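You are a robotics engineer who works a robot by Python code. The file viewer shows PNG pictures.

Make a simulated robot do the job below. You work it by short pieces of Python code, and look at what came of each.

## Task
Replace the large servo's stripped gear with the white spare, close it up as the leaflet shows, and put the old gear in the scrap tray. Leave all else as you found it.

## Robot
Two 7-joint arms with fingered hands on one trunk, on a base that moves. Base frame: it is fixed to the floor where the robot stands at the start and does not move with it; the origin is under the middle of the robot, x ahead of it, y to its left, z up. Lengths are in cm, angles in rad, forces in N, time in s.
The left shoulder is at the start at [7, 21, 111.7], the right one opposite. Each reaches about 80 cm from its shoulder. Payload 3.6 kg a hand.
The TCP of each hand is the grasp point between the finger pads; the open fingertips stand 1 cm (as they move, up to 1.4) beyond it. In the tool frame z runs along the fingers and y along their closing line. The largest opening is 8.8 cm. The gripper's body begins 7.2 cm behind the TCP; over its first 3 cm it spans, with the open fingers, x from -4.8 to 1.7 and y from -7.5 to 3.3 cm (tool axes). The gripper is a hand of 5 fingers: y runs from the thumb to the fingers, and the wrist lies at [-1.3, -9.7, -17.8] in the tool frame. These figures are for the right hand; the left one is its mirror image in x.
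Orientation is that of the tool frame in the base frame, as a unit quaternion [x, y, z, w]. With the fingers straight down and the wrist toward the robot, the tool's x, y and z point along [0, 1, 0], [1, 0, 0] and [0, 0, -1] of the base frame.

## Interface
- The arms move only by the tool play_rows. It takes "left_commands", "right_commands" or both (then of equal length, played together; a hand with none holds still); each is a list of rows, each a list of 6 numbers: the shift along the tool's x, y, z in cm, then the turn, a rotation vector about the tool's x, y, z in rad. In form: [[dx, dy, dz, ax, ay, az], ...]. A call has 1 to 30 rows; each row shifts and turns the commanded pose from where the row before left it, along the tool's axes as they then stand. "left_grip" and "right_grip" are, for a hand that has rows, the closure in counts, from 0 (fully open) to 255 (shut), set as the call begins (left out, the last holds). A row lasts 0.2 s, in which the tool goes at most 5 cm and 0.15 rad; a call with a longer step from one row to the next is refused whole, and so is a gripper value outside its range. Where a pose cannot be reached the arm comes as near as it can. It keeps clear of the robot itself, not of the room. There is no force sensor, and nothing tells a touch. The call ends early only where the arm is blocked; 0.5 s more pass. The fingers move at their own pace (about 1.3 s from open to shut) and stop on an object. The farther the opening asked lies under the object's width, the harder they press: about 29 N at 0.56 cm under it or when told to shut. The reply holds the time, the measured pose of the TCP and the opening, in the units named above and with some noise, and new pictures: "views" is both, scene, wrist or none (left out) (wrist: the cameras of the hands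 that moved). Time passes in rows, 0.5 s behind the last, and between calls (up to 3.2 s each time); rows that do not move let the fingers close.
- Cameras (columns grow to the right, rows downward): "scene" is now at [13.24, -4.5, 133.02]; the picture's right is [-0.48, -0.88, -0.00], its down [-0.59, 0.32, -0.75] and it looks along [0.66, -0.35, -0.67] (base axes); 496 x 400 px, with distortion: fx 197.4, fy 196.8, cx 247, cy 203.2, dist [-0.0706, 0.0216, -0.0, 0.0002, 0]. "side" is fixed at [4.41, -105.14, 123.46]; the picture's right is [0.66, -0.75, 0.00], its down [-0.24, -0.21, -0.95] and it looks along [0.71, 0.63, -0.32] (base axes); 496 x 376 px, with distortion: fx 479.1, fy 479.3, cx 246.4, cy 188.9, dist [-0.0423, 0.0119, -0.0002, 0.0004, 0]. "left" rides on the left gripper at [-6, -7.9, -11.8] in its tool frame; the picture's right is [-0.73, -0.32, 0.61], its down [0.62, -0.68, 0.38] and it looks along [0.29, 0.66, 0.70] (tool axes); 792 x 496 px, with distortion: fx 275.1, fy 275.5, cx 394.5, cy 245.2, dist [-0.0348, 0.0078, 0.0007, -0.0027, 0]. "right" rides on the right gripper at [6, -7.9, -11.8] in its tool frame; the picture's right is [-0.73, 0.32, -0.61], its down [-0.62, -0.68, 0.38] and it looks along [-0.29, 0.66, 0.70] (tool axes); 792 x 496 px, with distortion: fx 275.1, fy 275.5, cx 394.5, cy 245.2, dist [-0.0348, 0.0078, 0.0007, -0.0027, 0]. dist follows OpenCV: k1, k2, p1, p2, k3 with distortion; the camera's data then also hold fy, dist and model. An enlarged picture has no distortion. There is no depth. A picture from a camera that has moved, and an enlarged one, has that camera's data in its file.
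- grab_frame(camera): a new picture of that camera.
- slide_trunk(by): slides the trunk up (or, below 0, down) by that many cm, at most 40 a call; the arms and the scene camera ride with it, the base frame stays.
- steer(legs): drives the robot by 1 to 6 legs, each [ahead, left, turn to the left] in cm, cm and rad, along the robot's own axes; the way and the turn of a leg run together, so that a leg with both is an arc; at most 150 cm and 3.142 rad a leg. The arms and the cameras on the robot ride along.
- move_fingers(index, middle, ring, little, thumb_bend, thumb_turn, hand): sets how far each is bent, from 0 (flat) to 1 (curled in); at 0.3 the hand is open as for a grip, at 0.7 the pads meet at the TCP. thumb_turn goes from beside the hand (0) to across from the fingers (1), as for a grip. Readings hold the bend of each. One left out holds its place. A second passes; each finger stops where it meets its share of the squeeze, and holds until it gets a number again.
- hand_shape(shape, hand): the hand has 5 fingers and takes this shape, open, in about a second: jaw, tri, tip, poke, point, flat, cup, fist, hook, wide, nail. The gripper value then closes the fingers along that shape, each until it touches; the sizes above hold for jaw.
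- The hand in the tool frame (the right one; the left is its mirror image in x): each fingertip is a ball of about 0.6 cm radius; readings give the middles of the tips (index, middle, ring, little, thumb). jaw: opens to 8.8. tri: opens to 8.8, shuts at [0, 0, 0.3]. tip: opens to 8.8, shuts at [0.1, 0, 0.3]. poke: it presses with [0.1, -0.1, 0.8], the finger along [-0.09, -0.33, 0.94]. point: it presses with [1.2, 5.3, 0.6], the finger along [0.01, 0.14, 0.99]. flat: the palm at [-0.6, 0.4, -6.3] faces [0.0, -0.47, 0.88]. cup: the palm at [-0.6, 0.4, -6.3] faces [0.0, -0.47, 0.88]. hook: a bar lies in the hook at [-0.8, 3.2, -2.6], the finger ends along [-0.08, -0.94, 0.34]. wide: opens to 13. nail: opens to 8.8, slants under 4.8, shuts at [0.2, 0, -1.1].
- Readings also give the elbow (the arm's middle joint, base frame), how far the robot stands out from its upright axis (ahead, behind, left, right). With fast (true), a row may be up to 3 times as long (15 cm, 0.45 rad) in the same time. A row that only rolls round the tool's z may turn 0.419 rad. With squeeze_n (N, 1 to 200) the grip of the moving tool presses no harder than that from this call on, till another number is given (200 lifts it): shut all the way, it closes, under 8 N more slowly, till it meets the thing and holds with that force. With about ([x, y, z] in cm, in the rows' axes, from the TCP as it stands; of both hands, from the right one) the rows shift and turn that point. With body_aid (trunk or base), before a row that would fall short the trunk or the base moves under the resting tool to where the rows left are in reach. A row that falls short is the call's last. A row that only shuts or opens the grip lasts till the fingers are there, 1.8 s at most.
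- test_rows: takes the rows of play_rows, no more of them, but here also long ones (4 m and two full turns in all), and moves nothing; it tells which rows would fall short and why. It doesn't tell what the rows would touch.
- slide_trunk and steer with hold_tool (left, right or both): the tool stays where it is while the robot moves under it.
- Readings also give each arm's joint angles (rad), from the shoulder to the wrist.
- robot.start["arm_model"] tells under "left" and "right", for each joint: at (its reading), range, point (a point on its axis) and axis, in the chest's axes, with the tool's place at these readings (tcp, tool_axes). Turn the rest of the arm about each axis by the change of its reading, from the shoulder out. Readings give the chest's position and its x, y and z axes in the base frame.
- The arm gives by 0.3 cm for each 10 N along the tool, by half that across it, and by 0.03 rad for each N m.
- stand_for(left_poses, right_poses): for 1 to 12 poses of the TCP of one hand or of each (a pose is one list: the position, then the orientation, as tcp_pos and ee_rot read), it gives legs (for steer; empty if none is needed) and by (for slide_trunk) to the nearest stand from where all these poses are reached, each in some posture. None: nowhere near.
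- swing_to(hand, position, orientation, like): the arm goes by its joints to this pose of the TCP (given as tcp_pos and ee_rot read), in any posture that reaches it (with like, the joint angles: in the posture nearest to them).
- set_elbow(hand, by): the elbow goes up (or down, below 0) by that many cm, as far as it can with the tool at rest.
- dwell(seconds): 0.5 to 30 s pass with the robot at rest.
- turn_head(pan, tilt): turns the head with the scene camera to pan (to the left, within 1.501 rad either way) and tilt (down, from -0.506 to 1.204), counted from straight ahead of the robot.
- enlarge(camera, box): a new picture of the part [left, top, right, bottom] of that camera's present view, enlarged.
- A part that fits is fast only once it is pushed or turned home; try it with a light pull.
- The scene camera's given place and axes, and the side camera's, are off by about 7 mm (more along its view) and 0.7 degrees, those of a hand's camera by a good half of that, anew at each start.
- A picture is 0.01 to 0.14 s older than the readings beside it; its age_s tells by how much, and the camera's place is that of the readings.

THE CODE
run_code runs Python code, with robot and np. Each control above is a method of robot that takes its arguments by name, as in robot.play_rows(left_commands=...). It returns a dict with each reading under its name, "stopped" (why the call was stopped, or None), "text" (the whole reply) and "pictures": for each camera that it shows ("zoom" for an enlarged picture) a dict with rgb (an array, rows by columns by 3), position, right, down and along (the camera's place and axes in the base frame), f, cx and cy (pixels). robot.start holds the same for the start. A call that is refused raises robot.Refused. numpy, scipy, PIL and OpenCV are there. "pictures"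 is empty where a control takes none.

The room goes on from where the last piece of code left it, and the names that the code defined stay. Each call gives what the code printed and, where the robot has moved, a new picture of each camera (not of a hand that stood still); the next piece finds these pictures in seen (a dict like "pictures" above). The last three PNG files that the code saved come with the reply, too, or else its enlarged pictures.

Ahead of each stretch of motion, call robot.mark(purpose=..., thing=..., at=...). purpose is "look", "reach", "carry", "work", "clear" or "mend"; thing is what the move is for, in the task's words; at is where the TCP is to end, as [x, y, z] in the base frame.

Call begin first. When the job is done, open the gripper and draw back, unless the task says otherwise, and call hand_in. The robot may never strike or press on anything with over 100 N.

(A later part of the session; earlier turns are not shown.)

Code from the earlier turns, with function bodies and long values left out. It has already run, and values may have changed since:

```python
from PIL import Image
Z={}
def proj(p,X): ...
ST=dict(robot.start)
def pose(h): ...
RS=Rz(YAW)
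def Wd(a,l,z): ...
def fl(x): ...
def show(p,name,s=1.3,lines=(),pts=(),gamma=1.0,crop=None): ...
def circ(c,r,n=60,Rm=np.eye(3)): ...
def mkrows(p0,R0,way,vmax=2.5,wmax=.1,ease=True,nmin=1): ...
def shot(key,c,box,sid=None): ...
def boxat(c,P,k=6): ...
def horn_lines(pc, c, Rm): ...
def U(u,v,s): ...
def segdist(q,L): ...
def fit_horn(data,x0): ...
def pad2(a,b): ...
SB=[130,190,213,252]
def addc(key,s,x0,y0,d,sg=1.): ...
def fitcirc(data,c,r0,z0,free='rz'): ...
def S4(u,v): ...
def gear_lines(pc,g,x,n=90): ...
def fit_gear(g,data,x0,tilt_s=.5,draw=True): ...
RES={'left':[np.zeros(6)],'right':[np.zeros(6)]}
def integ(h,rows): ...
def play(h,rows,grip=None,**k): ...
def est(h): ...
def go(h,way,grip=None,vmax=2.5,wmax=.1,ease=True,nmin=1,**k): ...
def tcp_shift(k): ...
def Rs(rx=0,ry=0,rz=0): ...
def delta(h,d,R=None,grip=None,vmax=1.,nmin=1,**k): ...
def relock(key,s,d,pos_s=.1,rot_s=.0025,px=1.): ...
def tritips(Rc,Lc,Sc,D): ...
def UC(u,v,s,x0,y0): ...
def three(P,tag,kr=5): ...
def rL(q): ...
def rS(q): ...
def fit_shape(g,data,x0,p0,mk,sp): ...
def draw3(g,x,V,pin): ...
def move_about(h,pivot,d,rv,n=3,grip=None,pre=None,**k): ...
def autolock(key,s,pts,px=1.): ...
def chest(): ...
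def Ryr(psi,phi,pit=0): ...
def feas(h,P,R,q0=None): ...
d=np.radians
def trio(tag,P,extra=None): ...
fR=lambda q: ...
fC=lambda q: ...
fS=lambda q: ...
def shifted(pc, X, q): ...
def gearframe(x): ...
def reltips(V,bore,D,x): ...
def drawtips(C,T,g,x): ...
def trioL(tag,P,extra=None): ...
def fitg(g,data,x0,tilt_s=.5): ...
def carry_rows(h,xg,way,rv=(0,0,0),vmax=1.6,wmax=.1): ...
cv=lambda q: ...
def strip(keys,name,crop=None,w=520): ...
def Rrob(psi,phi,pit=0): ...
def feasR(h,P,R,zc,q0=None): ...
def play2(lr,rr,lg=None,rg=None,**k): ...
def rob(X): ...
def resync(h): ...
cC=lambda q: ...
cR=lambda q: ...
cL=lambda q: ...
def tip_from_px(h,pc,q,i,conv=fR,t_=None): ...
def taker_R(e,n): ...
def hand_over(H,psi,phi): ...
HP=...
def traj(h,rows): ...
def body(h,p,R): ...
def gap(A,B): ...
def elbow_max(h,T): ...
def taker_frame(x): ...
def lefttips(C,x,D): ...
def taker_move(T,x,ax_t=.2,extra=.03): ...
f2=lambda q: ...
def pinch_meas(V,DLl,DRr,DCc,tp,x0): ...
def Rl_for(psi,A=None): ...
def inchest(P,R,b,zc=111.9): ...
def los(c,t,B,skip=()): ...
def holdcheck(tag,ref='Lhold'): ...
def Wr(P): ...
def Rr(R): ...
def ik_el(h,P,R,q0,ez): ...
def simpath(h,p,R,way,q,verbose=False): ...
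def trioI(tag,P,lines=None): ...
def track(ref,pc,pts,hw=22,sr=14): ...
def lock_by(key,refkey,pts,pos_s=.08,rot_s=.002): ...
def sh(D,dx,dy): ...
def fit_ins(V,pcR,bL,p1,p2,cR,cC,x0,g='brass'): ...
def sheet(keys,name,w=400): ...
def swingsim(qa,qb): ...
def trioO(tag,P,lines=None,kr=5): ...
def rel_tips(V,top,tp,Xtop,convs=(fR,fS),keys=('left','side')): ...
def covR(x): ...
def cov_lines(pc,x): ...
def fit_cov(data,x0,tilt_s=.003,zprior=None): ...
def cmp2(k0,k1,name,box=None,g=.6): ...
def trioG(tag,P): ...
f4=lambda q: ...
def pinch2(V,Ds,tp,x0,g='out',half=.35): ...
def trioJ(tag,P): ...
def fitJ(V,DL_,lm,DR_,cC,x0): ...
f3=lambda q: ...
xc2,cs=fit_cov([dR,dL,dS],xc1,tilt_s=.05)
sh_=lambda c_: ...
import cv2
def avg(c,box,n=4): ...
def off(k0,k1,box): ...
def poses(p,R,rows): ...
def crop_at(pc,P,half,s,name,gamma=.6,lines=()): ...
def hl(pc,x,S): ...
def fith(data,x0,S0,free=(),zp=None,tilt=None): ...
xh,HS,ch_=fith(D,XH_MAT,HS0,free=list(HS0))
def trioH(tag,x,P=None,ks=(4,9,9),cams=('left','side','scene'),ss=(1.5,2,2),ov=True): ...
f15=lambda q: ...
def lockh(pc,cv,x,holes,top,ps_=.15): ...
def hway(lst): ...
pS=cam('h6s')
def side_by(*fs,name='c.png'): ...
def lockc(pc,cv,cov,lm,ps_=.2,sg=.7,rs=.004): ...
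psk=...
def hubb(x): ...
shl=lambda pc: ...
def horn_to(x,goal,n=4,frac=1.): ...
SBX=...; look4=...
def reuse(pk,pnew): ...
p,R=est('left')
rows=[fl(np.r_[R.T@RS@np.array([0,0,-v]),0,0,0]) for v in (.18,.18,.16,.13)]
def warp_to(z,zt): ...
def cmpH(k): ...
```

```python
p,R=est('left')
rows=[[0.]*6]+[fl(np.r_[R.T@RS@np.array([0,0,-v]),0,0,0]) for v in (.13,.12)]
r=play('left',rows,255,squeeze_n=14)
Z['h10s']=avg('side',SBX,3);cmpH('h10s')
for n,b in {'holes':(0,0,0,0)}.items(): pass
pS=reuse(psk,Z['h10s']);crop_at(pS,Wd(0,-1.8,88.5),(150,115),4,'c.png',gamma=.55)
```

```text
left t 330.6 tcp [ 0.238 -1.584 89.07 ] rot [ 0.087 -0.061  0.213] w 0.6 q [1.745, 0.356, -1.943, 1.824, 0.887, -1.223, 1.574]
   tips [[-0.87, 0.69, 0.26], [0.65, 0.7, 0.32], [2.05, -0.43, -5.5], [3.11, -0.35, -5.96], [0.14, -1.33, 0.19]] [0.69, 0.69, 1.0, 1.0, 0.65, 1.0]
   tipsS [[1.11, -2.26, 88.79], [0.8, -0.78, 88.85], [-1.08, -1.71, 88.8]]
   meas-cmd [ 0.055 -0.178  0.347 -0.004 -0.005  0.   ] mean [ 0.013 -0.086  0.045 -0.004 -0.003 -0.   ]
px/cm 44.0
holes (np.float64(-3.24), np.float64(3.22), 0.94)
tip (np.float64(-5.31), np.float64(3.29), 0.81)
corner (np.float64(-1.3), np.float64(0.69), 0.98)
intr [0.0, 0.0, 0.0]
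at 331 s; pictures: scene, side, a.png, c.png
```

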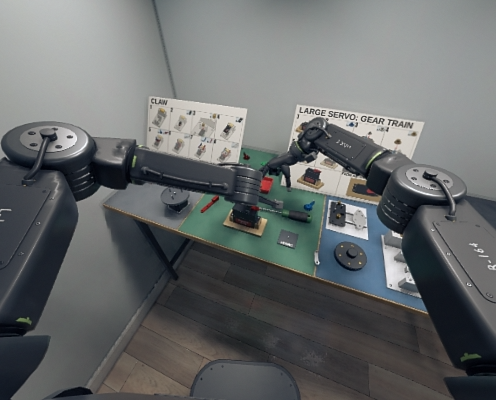

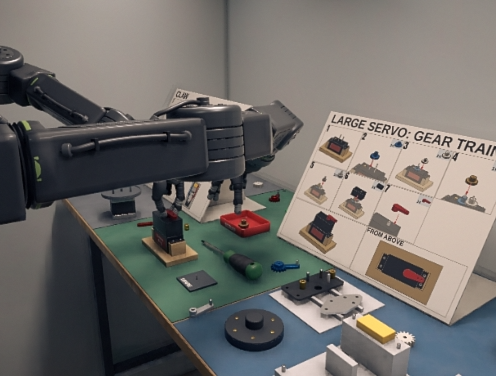

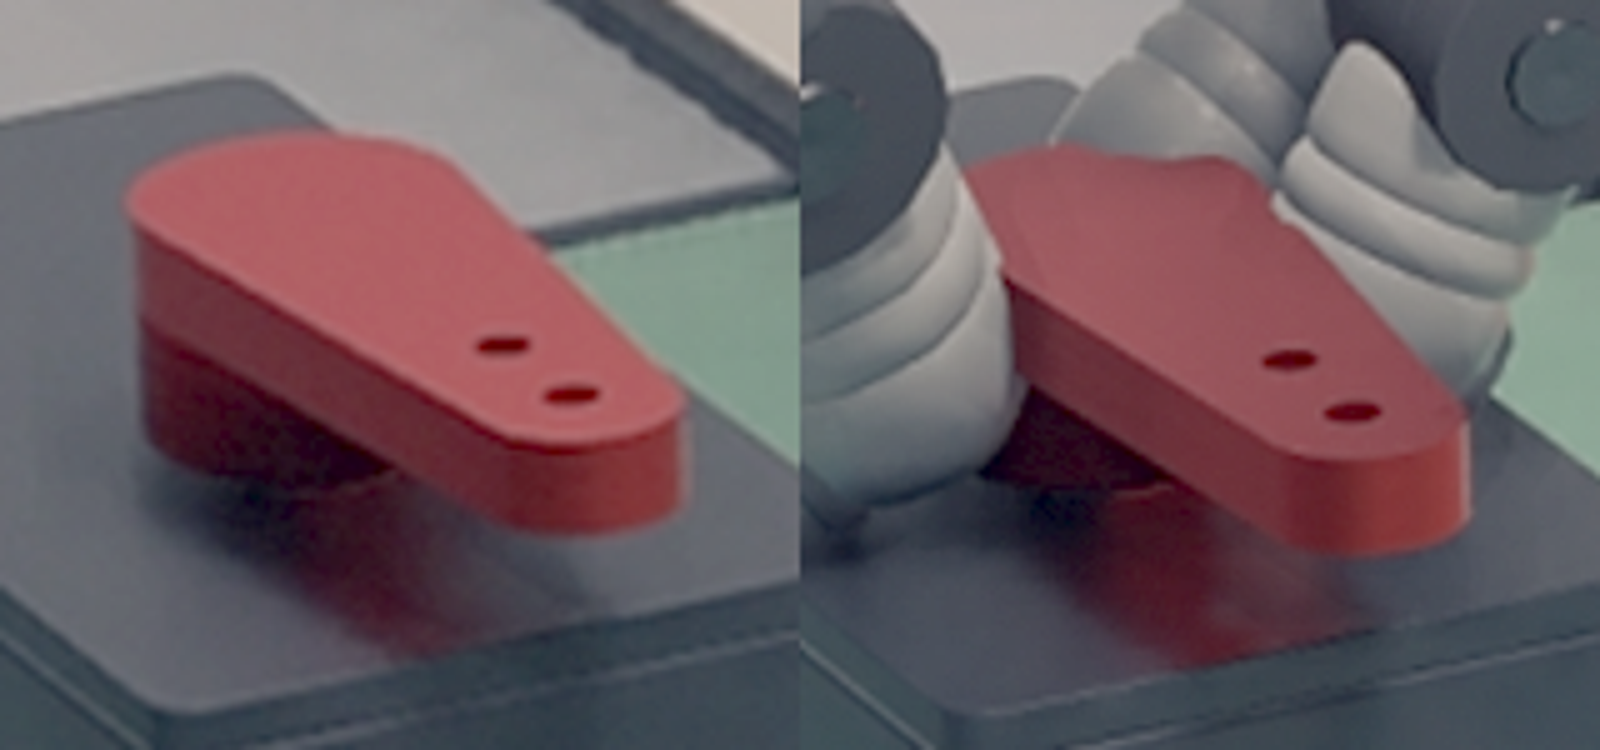

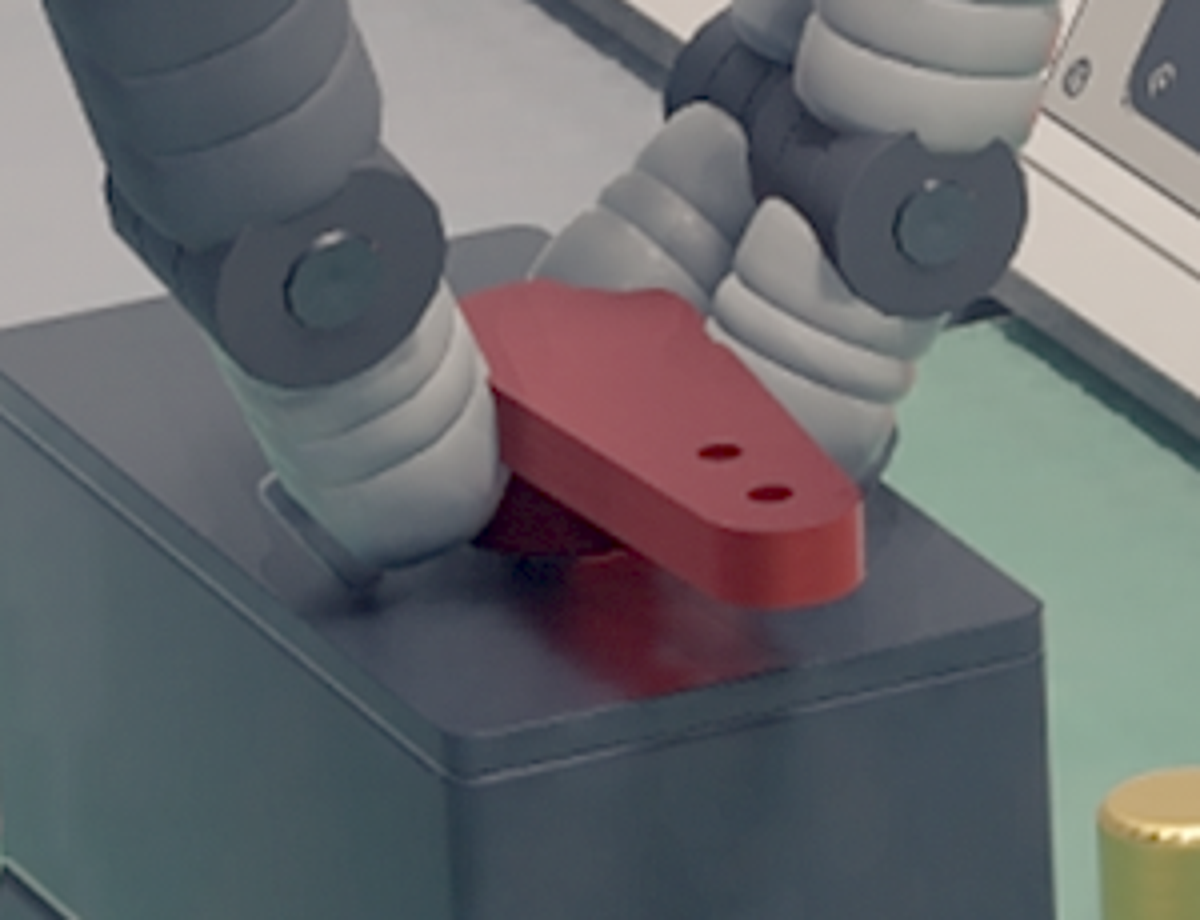

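```python
p,R=est('left')
rows=[fl(np.r_[R.T@RS@np.array([-.02,.04,v]),0,0,0]) for v in (.2,.2)]
r=play('left',rows)
Z['h11s']=avg('side',SBX,3);cmpH('h11s')
rows=[[0.]*6]+[fl(np.r_[R.T@RS@np.array([0,0,v]),0,0,0]) for v in (.17,.17)]
r=play('left',rows,255,squeeze_n=3)
Z['h12s']=avg('side',SBX,3);cmpH('h12s')
u,v=proj(psk,Wd(0,-3.6,89.2));u,v=int(u),int(v)
print('index knuckle',off('h11s','h12s',(u+35,v-75,u+70,v-40)),'thumb knuckle',off('h11s','h12s',(u-120,v-55,u-85,v-20)))
a=np.asarray(Z['h11s']['rgb'])[v-100:v+80,u-130:u+80];b=np.asarray(Z['h12s']['rgb'])[v-100:v+80,u-130:u+80]
Image.fromarray((255*(np.hstack([a,b])/255.)**.55).astype(np.uint8)).resize((1680,720),Image.BICUBIC).save('b.png')
```

```text
left t 331.5 tcp [ 0.226 -1.504 89.11 ] rot [ 0.088 -0.06   0.213] w 0.6 q [1.749, 0.358, -1.943, 1.827, 0.892, -1.223, 1.573]
   tips [[-0.87, 0.69, 0.26], [0.52, 0.67, 0.32], [2.05, -0.43, -5.5], [3.11, -0.35, -5.96], [0.14, -1.33, 0.19]] [0.69, 0.69, 1.0, 1.0, 0.65, 1.0]
   tipsS [[1.1, -2.18, 88.83], [0.79, -0.83, 88.88], [-1.09, -1.63, 88.84]]
   meas-cmd [ 0.082 -0.177 -0.013 -0.003 -0.003  0.001] mean [ 0.023 -0.106  0.026 -0.004 -0.003 -0.   ]
px/cm 44.0
holes (np.int64(-6), np.float64(0.8), 0.94)
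tip (np.int64(-6), np.float64(0.63), 0.77)
corner (np.float64(-1.21), np.float64(0.66), 0.98)
left t 332.6 tcp [ 0.136 -1.363 89.49 ] rot [ 0.088 -0.057  0.211] w 0.59 q [1.752, 0.36, -1.937, 1.829, 0.897, -1.227, 1.567]
   tips [[-0.75, 0.8, 0.39], [0.73, 0.82, 0.25], [2.19, -0.53, -5.23], [2.99, -0.47, -5.74], [-0.01, -1.4, 0.32]] [0.67, 0.68, 1.0, 1.0, 0.65, 1.0]
   tipsS [[1.09, -1.89, 89.09], [0.79, -0.46, 89.35], [-1.21, -1.63, 89.08]]
   meas-cmd [-0.01  -0.035  0.027 -0.004 -0.    -0.001] mean [ 0.01  -0.103  0.006 -0.004 -0.003 -0.001]
px/cm 44.0
holes (np.float64(-0.63), np.float64(-5.28), 0.94)
tip (np.float64(-4.96), np.int64(-6), 0.78)
corner (np.float64(-1.21), np.float64(0.66), 0.98)
index knuckle (np.float64(-2.96), np.int64(-6), 0.66) thumb knuckle (np.float64(-2.57), np.int64(-6), 0.85)
at 333 s; pictures: scene, left, side, a.png, b.png
```

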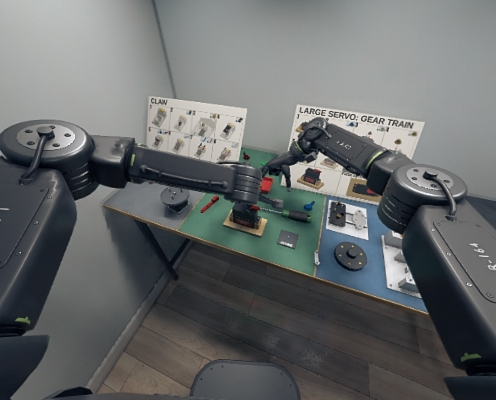

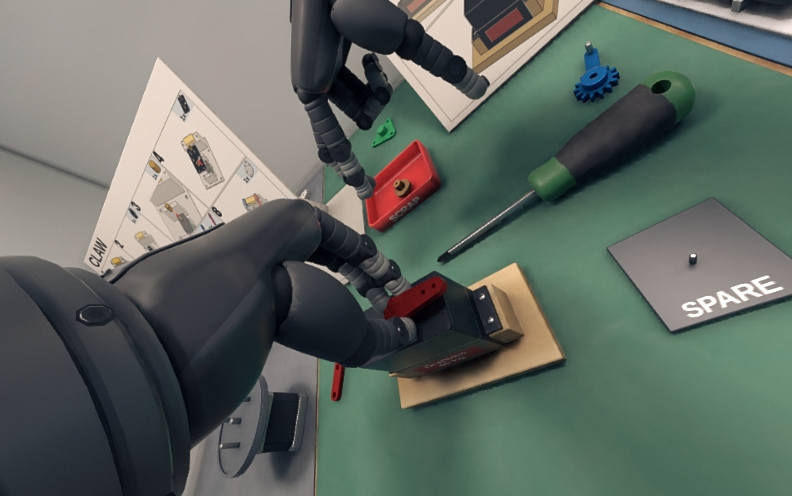

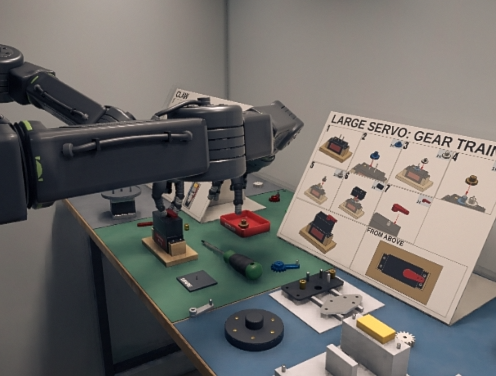

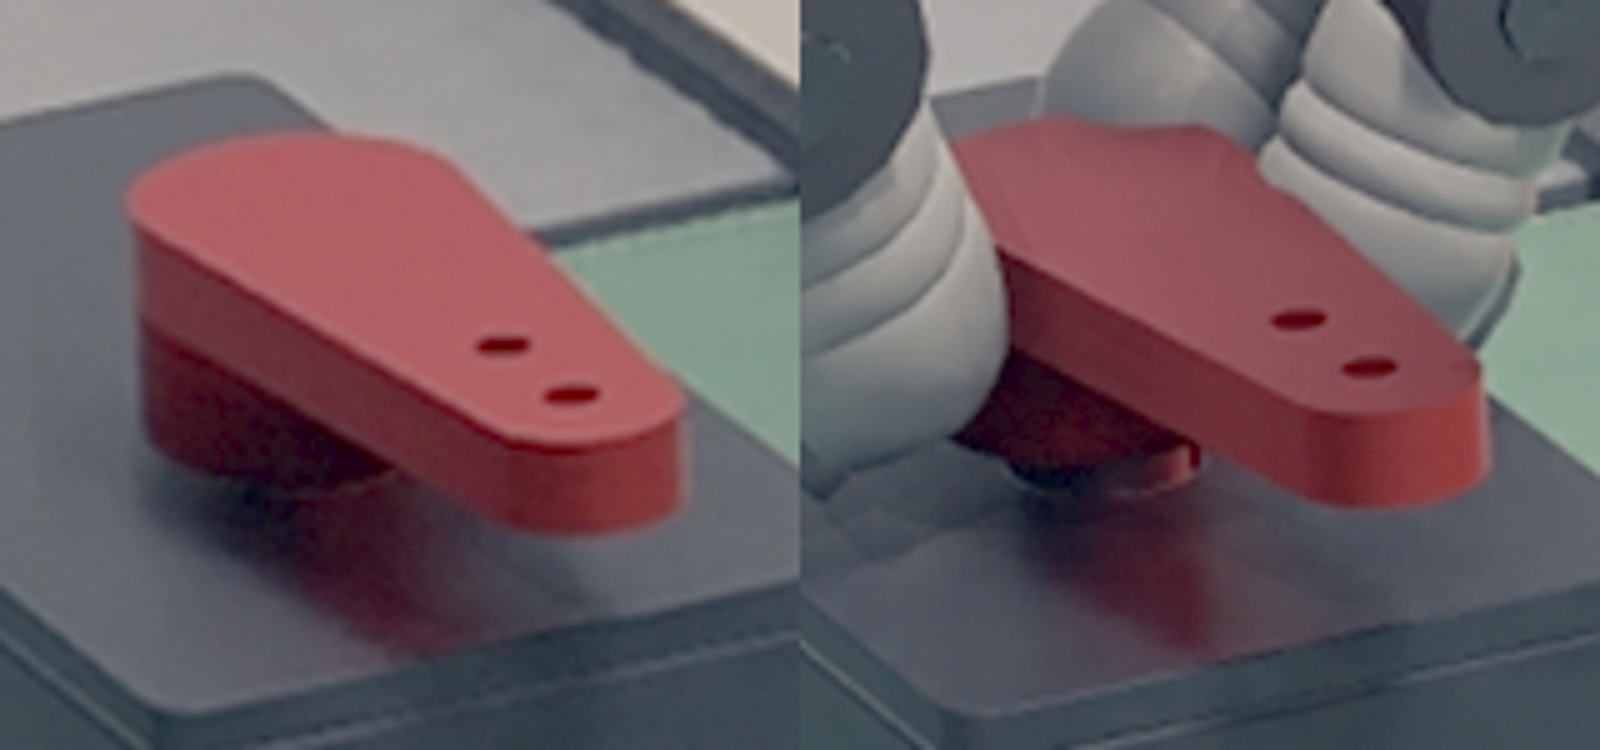

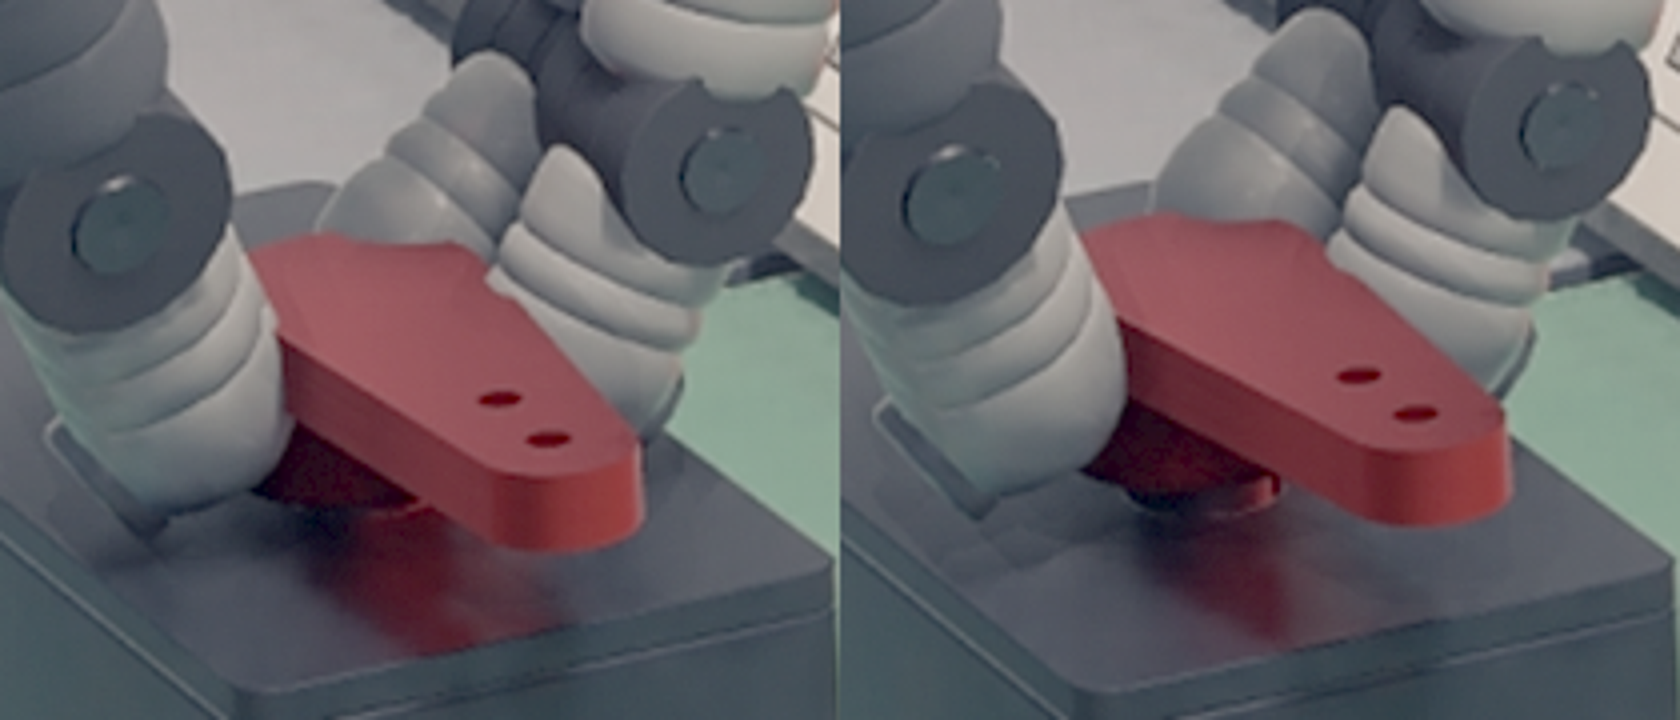

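```python
pc=cs[1]
ls=[proj(pc,Wd(-0.046,-1.426,z_)+circ([0,0,0],r_,40)) for z_,r_ in ((88.75,.3),(87.72,.56),(87.55,.56))]
crop_at(pc,Wd(0,-1.2,87.6),(95,80),7,'a.png',lines=ls)
crop_at(pc,Wd(0,-1.2,87.6),(95,80),7,'b.png')
```

```text
at 333 s; pictures: a.png, b.png
```

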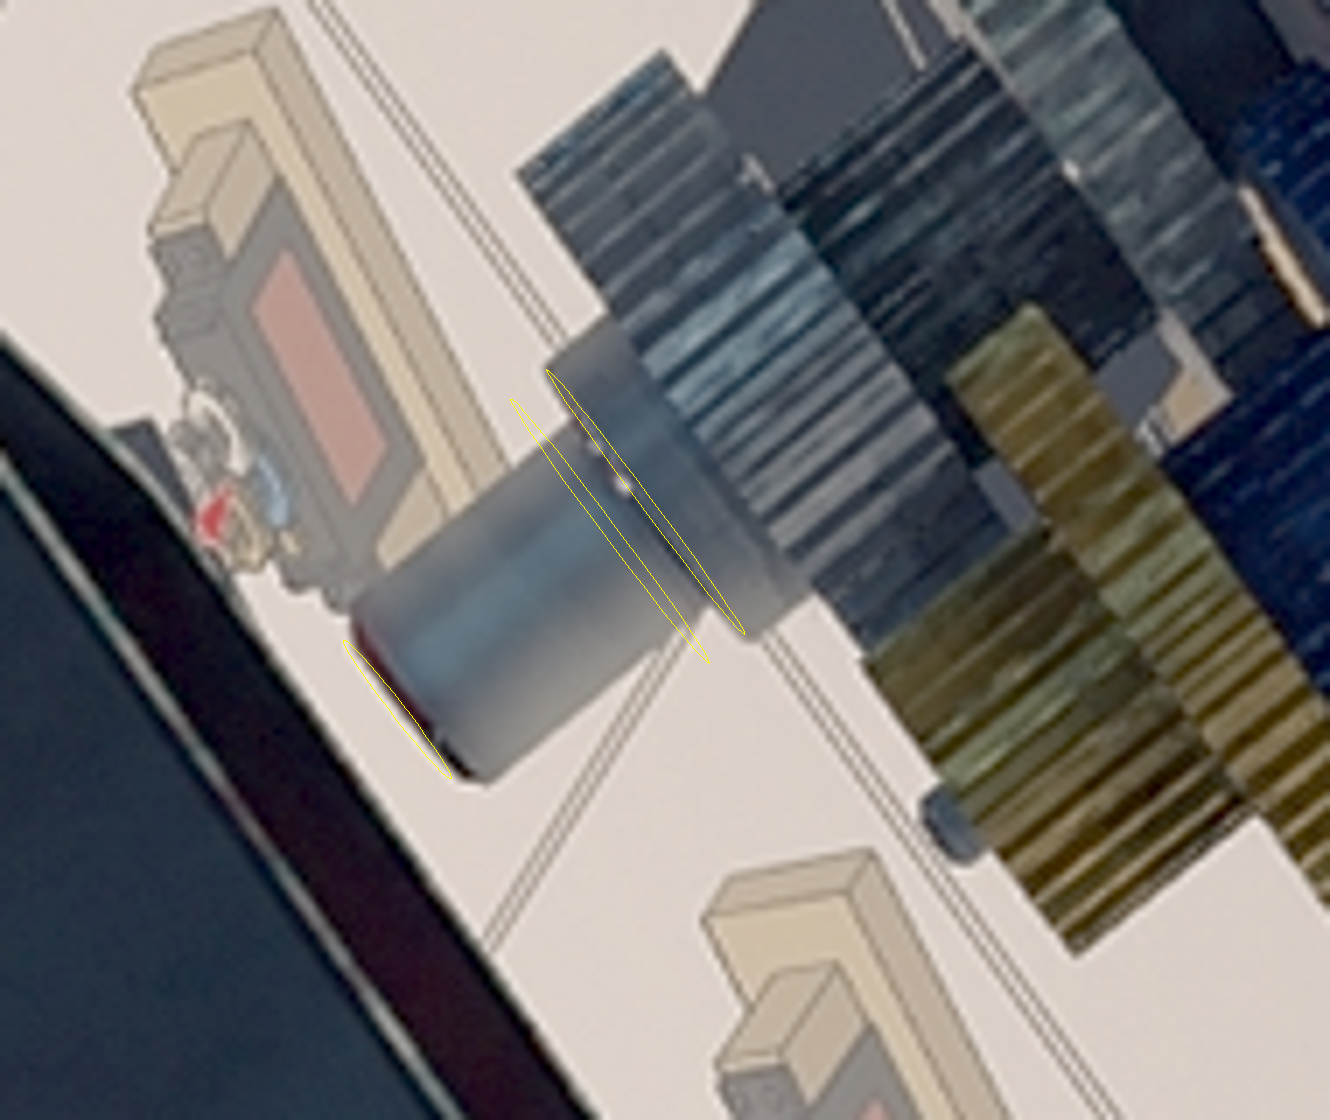

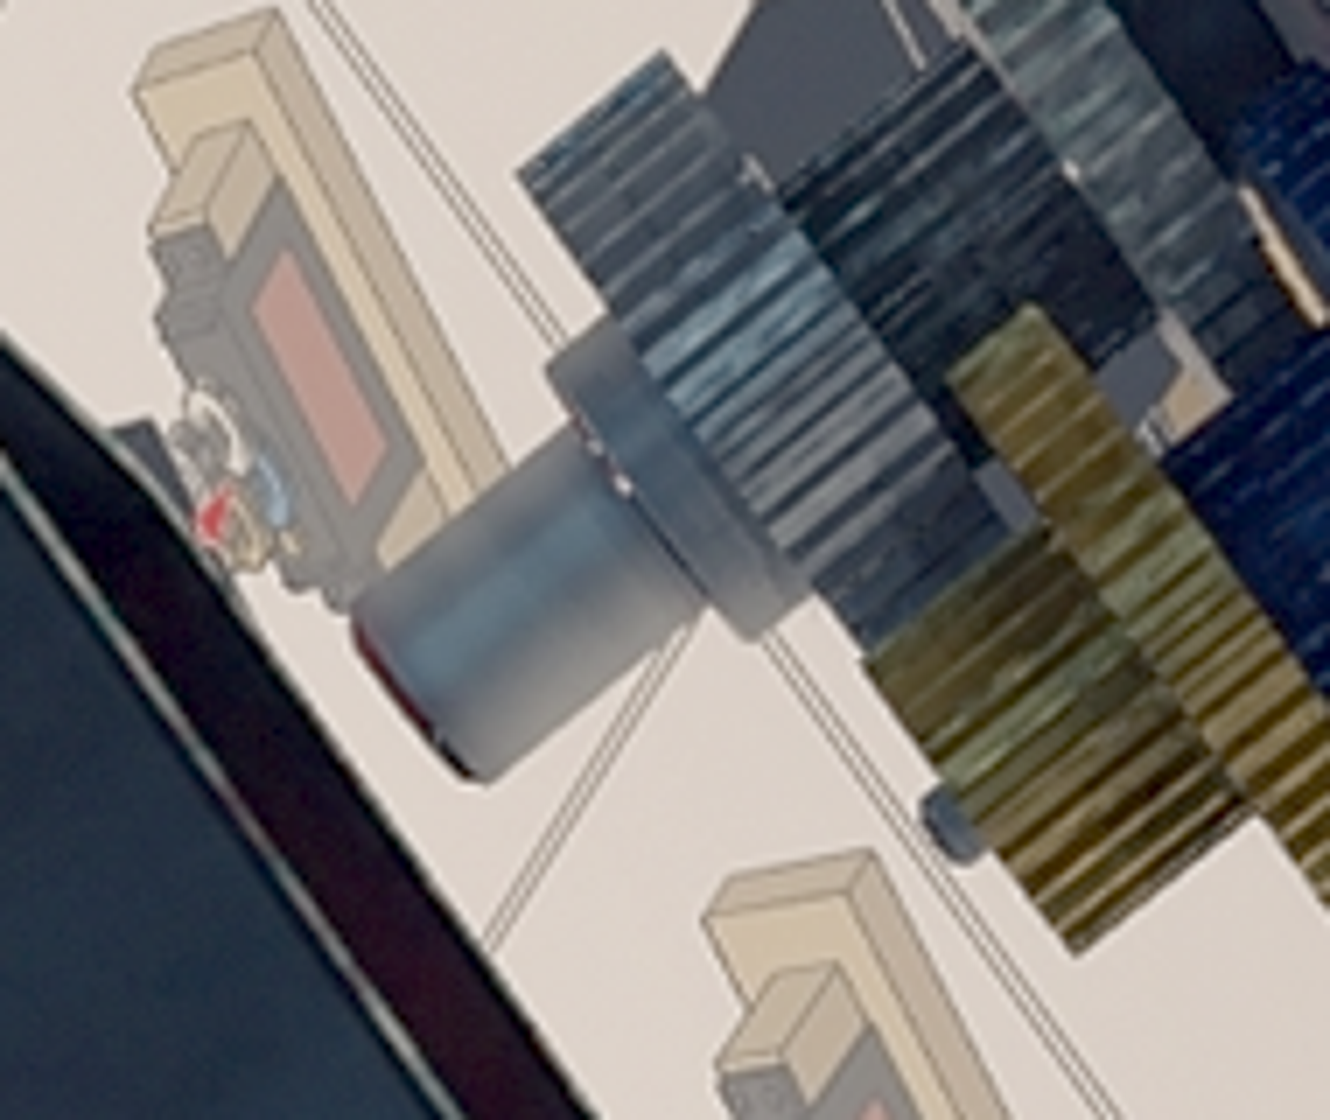

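```python
p,R=est('left')
rows=[fl(np.r_[R.T@RS@np.array([0,0,v]),0,0,0]) for v in (.11,.11)]
r=play('left',rows)
Z['h13s']=avg('side',SBX,3)
u,v=proj(psk,Wd(0,-3.6,89.2));u,v=int(u),int(v)
print('holes',off('h12s','h13s',(u-9,v-12,u+24,v+9)),'index knuckle',off('h12s','h13s',(u+35,v-85,u+70,v-50)),'thumb knuckle',off('h12s','h13s',(u-120,v-65,u-85,v-30)))
a=np.asarray(Z['h12s']['rgb'])[v-100:v+80,u-130:u+80];b=np.asarray(Z['h13s']['rgb'])[v-100:v+80,u-130:u+80]
Image.fromarray((255*(np.hstack([a,b])/255.)**.55).astype(np.uint8)).resize((1680,720),Image.BICUBIC).save('b.png')
```

```text
left t 333.3 tcp [ 0.115 -1.327 89.61 ] rot [ 0.087 -0.061  0.211] w 0.59 q [1.766, 0.356, -1.953, 1.833, 0.904, -1.216, 1.58]
   tips [[-0.75, 0.8, 0.39], [0.73, 0.82, 0.25], [2.19, -0.53, -5.23], [2.99, -0.47, -5.74], [-0.01, -1.4, 0.32]] [0.67, 0.68, 0.99, 1.0, 0.65, 1.0]
   tipsS [[1.08, -1.86, 89.22], [0.77, -0.42, 89.48], [-1.23, -1.6, 89.19]]
   meas-cmd [-0.031  0.002 -0.073 -0.004 -0.005 -0.001] mean [ 0.003 -0.093  0.015 -0.004 -0.003 -0.   ]
holes (np.float64(0.66), np.float64(-0.54), 0.95) index knuckle (np.float64(0.01), np.int64(-6), 0.99) thumb knuckle (np.float64(-0.21), np.float64(-5.0), 0.98)
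at 333 s; pictures: scene, side, b.png
```

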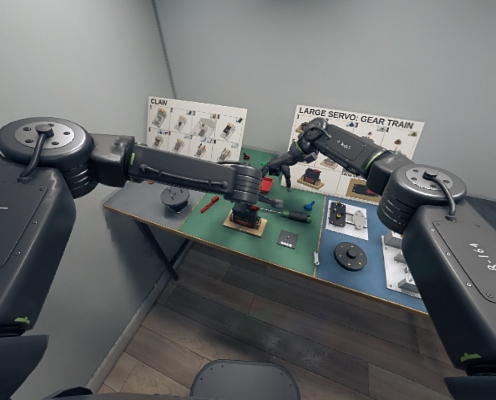

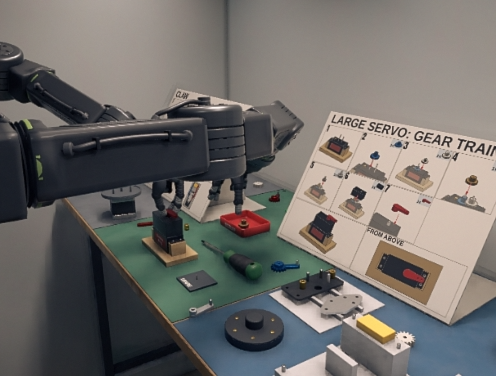

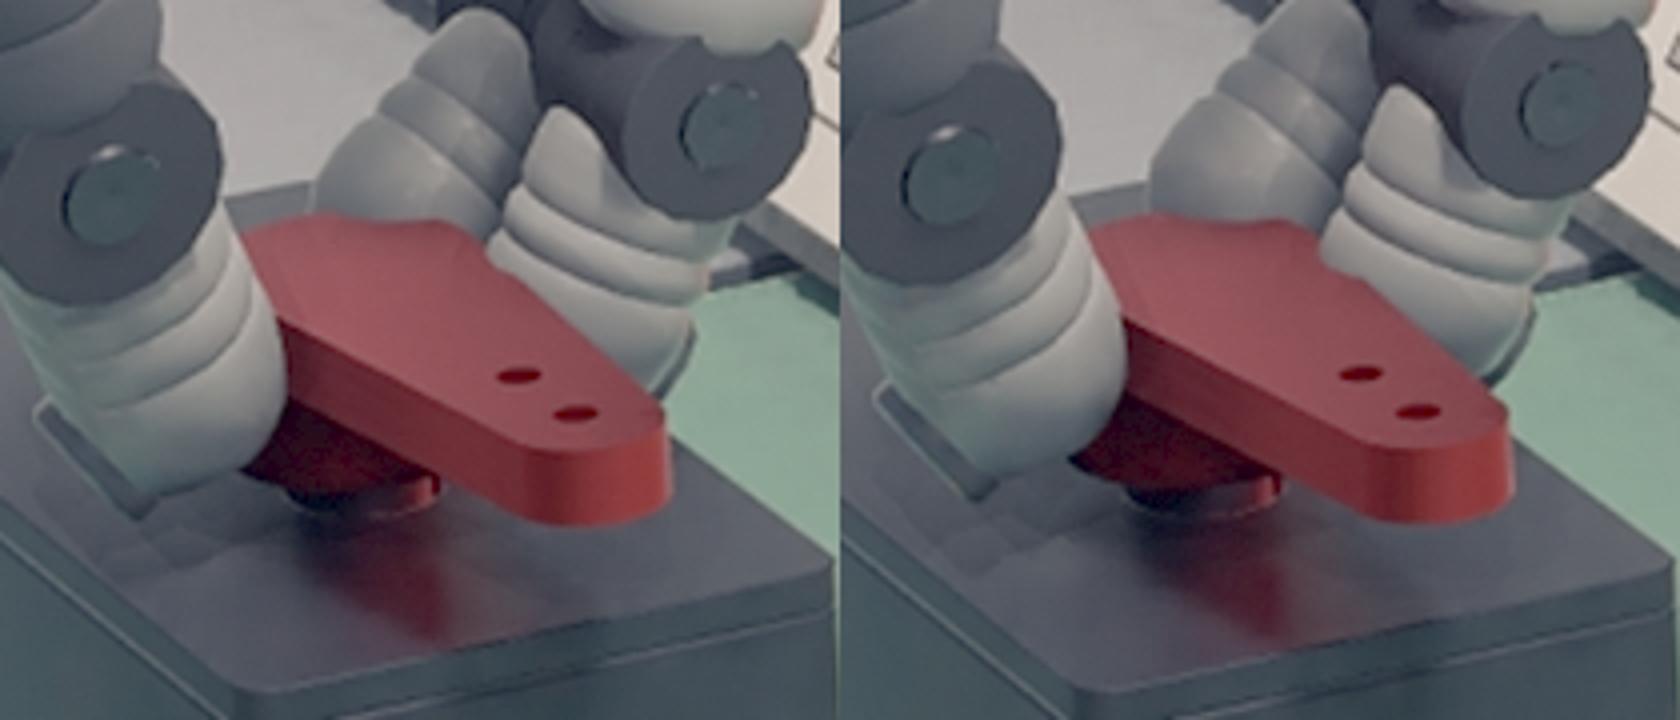

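```python
p,R=est('left')
rows=[fl(np.r_[R.T@RS@np.array([0,0,-v]),0,0,0]) for v in (.2,.18)]
r=play('left',rows)
Z['h14s']=avg('side',SBX,3);cmpH('h14s')
RES['left']=[np.array([0,-.07,-.05,-.004,-.003,0])]
pL,RL=est('left');pR,RR=est('right')
wayL=[(pL+[0,0,4.0],RL),(Wd(-14,9,101),Ryr(d(-15),d(15)))]
wayR=[(pR+RS@np.array([0,-1.5,4.0]),RR),(Wd(2,-22,100),Ryr(d(80),d(20)))]
lr=[[0.]*6]+mkrows(pL,RL,wayL,vmax=2.5);rr=mkrows(pR,RR,wayR,vmax=2.5)
print(len(lr),len(rr));print(robot.test_rows(left_commands=lr)['text']);print(robot.test_rows(right_commands=rr)['text'])
TL=poses(pL,RL,lr);TR=poses(pR,RR,rr)
print([round(float(gap(body('left',*TL[min(i,len(TL)-1)]),body('right',*TR[min(i,len(TR)-1)]))),1) for i in range(max(len(TL),len(TR)))])
print('low L',[round(float((body('left',*t)[:,2]-HP[:,3]).min()),1) for t in TL]);print('low R',[round(float((body('right',*t)[:,2]-HP[:,3]).min()),1) for t in TR])
print(elbow_max('left',TL[::3]))
q,mm,ee=simpath('right',pR,RR,wayR,np.array(ST['right_joint angles']),True);print(mm,ee)
q,mm,ee=simpath('left',pL,RL,wayL,np.array(ST['left_joint angles']),True);print(mm,ee)
```

```text
left t 334.1 tcp [ 0.122 -1.387 89.4  ] rot [ 0.087 -0.061  0.211] w 0.74 q [1.761, 0.354, -1.957, 1.829, 0.899, -1.215, 1.58]
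   tips [[-0.75, 0.8, 0.39], [0.73, 0.82, 0.25], [2.19, -0.53, -5.23], [2.9, -0.57, -5.55], [0.12, -1.41, 0.22]] [0.67, 0.69, 0.99, 1.0, 0.63, 1.0]
   tipsS [[1.08, -1.92, 89.01], [0.78, -0.48, 89.27], [-1.27, -1.54, 89.09]]
   meas-cmd [-0.023 -0.06   0.097 -0.004 -0.005 -0.001] mean [ 0.01  -0.098  0.05  -0.004 -0.003 -0.   ]
px/cm 44.0
holes (np.float64(-4.79), np.float64(-1.99), 0.96)
tip (np.int64(-6), np.float64(-2.26), 0.78)
corner (np.float64(-1.21), np.float64(0.66), 0.98)
14 12
every row is in reach
left fingertips at the last pose, as now bent (base frame): [[50.0, -20.8, 100.5], [50.7, -19.6, 100.9], [49.5, -19.0, 106.6], [49.8, -18.3, 107.2], [48.5, -19.0, 100.9]]
every row is in reach
right fingertips at the last pose, as now bent (base frame): [[58.2, -49.1, 100.0], [59.5, -49.7, 99.3], [59.8, -56.0, 103.6], [60.7, -56.6, 103.8], [54.7, -58.5, 99.8]]
[4.7, 4.8, 5.1, 5.1, 7.2, 9.8, 12.5, 15.3, 18.0, 20.6, 22.9, 24.7, 25.7, 26.4]
low L [88.1, 89.0, 90.4, 92.1, 92.9, 93.8, 94.7, 95.7, 96.6, 97.5, 98.3, 99.0, 99.6, 100.0]
low R [90.2, 91.6, 93.3, 94.0, 94.7, 95.5, 96.2, 97.0, 97.6, 98.2, 98.7, 99.0]
[(19.4, 20.0), (19.7, 20.1), (24.2, 24.9), (28.3, 29.3), (30.7, 32.2)]
[62. -7. 93.] [ 1.58  0.28 -1.7   0.69 -0.8   1.27  2.24] 0.0 [ 37. -27. 112.]
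[61. -8. 95.] [ 1.62  0.37 -1.71  0.83 -0.8   1.25  2.3 ] 0.0 [ 37. -29. 113.]
[ 60. -10.  96.] [ 1.65  0.49 -1.72  1.02 -0.81  1.21  2.38] 0.0 [ 35. -33. 114.]
[ 58. -12.  96.] [ 1.68  0.6  -1.73  1.16 -0.81  1.18  2.45] 0.0 [ 34. -36. 114.]
[ 56. -13.  97.] [ 1.71  0.7  -1.74  1.29 -0.82  1.16  2.5 ] 0.0 [ 32. -38. 115.]
[ 54. -15.  98.] [ 1.74  0.79 -1.74  1.4  -0.82  1.15  2.55] 0.0 [ 30. -41. 115.]
[ 52. -17.  99.] [ 1.77  0.88 -1.75  1.49 -0.83  1.16  2.6 ] 0.0 [ 28. -43. 116.]
[ 50. -19. 100.] [ 1.8   0.97 -1.75  1.58 -0.83  1.17  2.64] 0.0 [ 26. -45. 116.]
0.1441681345271355 1.5057970240728592e-05
[55.  1. 92.] [ 1.81  0.36 -1.92  1.82  0.97 -1.23  1.53] 0.0 [ 36.  29. 118.]
[54.  3. 94.] [ 1.86  0.42 -1.91  1.89  1.   -1.23  1.48] 0.0 [ 35.  31. 119.]
[52.  5. 95.] [ 1.9   0.5  -1.92  1.99  1.01 -1.22  1.4 ] 0.0 [ 34.  34. 120.]
[50.  7. 96.] [ 1.95  0.59 -1.93  2.09  1.03 -1.21  1.32] 0.0 [ 33.  36. 121.]
[49.  9. 97.] [ 1.99  0.69 -1.93  2.17  1.06 -1.19  1.22] 0.0 [ 31.  39. 121.]
[47. 11. 99.] [ 2.04  0.78 -1.93  2.24  1.11 -1.17  1.1 ] 0.0 [ 29.  41. 121.]
[ 46.  14. 100.] [ 2.09  0.88 -1.93  2.31  1.16 -1.16  0.97] 0.0 [ 26.  43. 122.]
[ 44.  16. 101.] [ 2.14  0.99 -1.93  2.36  1.22 -1.16  0.83] 0.0 [ 24.  45. 121.]
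0.15100616917936005 7.537508658295246e-06
at 334 s; pictures: scene, side, a.png
```

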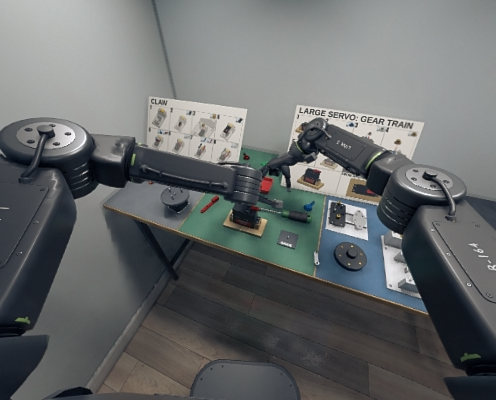

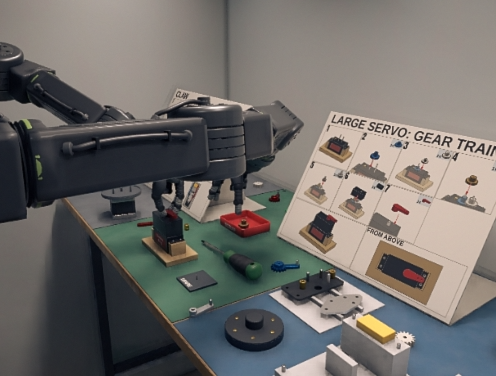

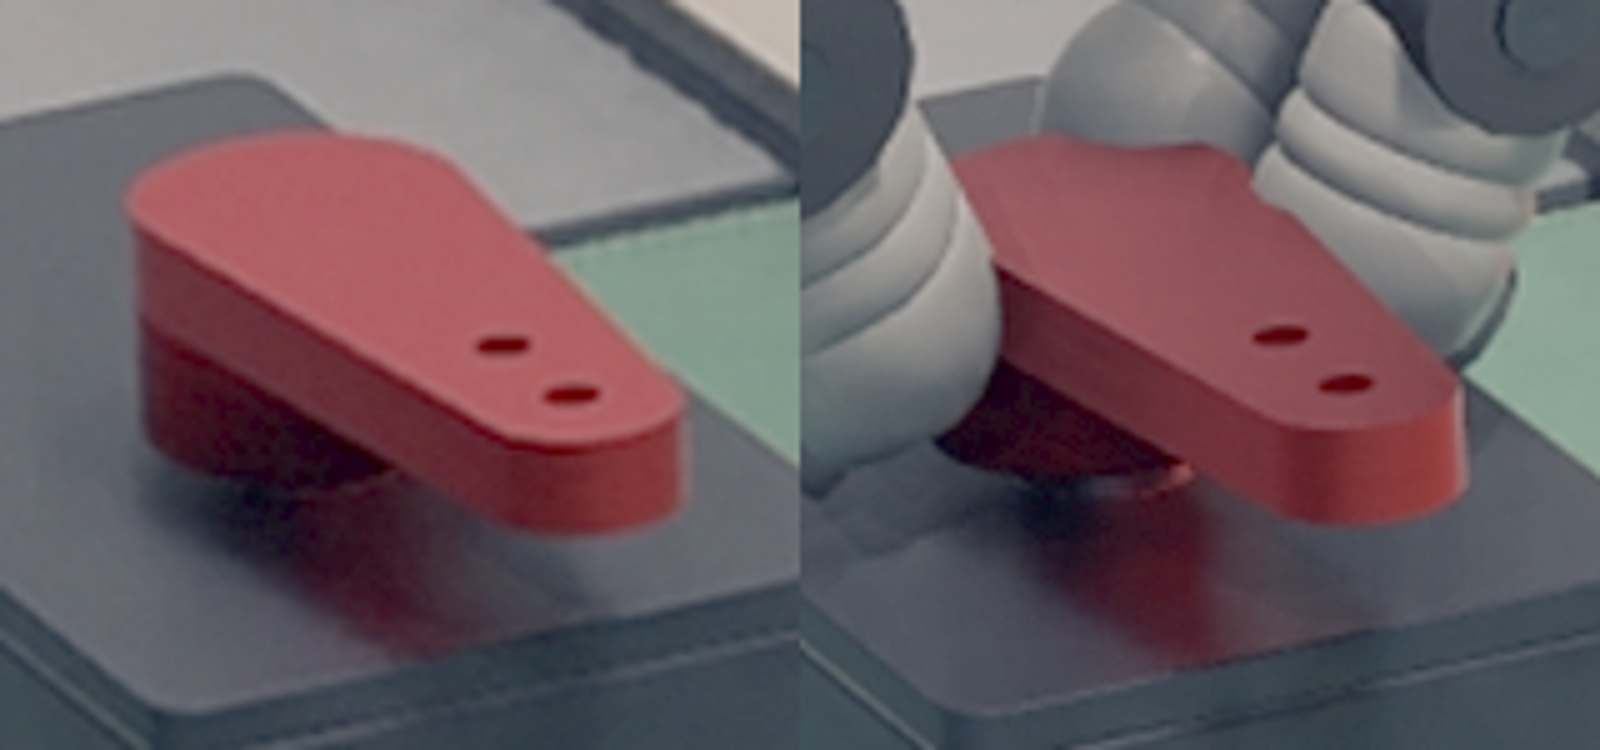

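```python
robot.mark(purpose='clear',thing='horn',at=fl(wayL[-1][0]))
r=play2(lr,rr,lg=0,rg=0)
Z['h15s']=avg('side',SBX,4);cmpH('h15s')
Z['Sf']=avg('side',SB,4);Z['ShB']=dict(Z['Sf']);Z['ShB']['rgb']=warp_to(Z['Sh'],Z['Sf']);
a=np.asarray(Z['ShB']['rgb'])[90:375,50:360];b=np.asarray(Z['Sf']['rgb'])[90:375,50:360]
Image.fromarray((255*(np.hstack([a,b])/255.)**.55).astype(np.uint8)).resize((1612,741),Image.BICUBIC).save('b.png')
for n,b in {'topFR':(200,185,240,212),'topFL':(128,120,160,145),'topBR':(300,168,325,200),'seamFR':(200,272,235,298),'label':(150,255,200,320),'horn':(210,115,295,178),'link':(36,190,120,226),'brass':(320,198,360,245)}.items(): print(n,off('ShB','Sf',b))
pC=shot('fC','scene',boxat('scene',Wd(3,-3,83),3.2));show(pC,'c.png',2.4,gamma=.7)
```

```text
left t 338.2 tcp [-13.866   8.917 101.09 ] rot [ 0.256 -0.033 -0.266] w 8.19 q [2.208, 0.977, -1.993, 2.363, 1.244, -1.122, 0.831]
   tips [[-0.71, 4.88, 0.25], [0.67, 4.93, 0.32], [2.05, -0.62, -4.68], [3.07, -0.64, -5.22], [0.02, -5.01, 0.09]] [0.3, 0.3, 0.95, 0.96, 0.34, 0.97]
   tipsS [[-9.32, 7.03, 100.66], [-8.92, 8.32, 100.94], [-18.69, 10.28, 101.01]]
   meas-cmd [ 0.098 -0.107 -0.044 -0.008 -0.001 -0.005]
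right t 338.2 tcp [  1.959 -21.976  99.94 ] rot [0.291 0.245 1.385] w 8.28 q [1.796, 0.974, -1.74, 1.59, -0.84, 1.168, 2.646]
   tips [[0.81, 5.11, 0.26], [-0.82, 4.96, 0.39], [-2.04, -0.57, -4.62], [-2.96, -0.67, -5.21], [0.01, -5.05, 0.1]] [0.3, 0.3, 0.95, 0.96, 0.34, 0.97]
   tipsS [[1.99, -16.8, 99.98], [3.43, -17.2, 99.29], [1.06, -26.95, 99.85]]
   meas-cmd [ 0.003  0.266 -0.121  0.     0.001  0.003]
px/cm 44.0
holes (np.int64(-6), np.float64(1.95), 0.78)
tip (np.int64(-6), np.float64(2.11), 0.92)
corner (np.float64(-1.12), np.float64(1.11), 1.0)
topFR (np.float64(-1.23), np.float64(0.13), 0.98)
topFL (np.float64(0.48), np.float64(-0.25), 0.99)
topBR (np.float64(-0.66), np.float64(0.04), 1.0)
seamFR (np.float64(-0.51), np.float64(-0.01), 0.96)
label (np.float64(-0.03), np.float64(-0.02), 0.97)
horn (np.float64(-1.9), np.float64(0.41), 0.97)
link (np.float64(-0.14), np.float64(-0.26), 0.99)
brass (np.float64(-0.04), np.float64(-0.19), 0.99)
at 338 s; pictures: scene, right, left, side, a.png, b.png, c.png
```

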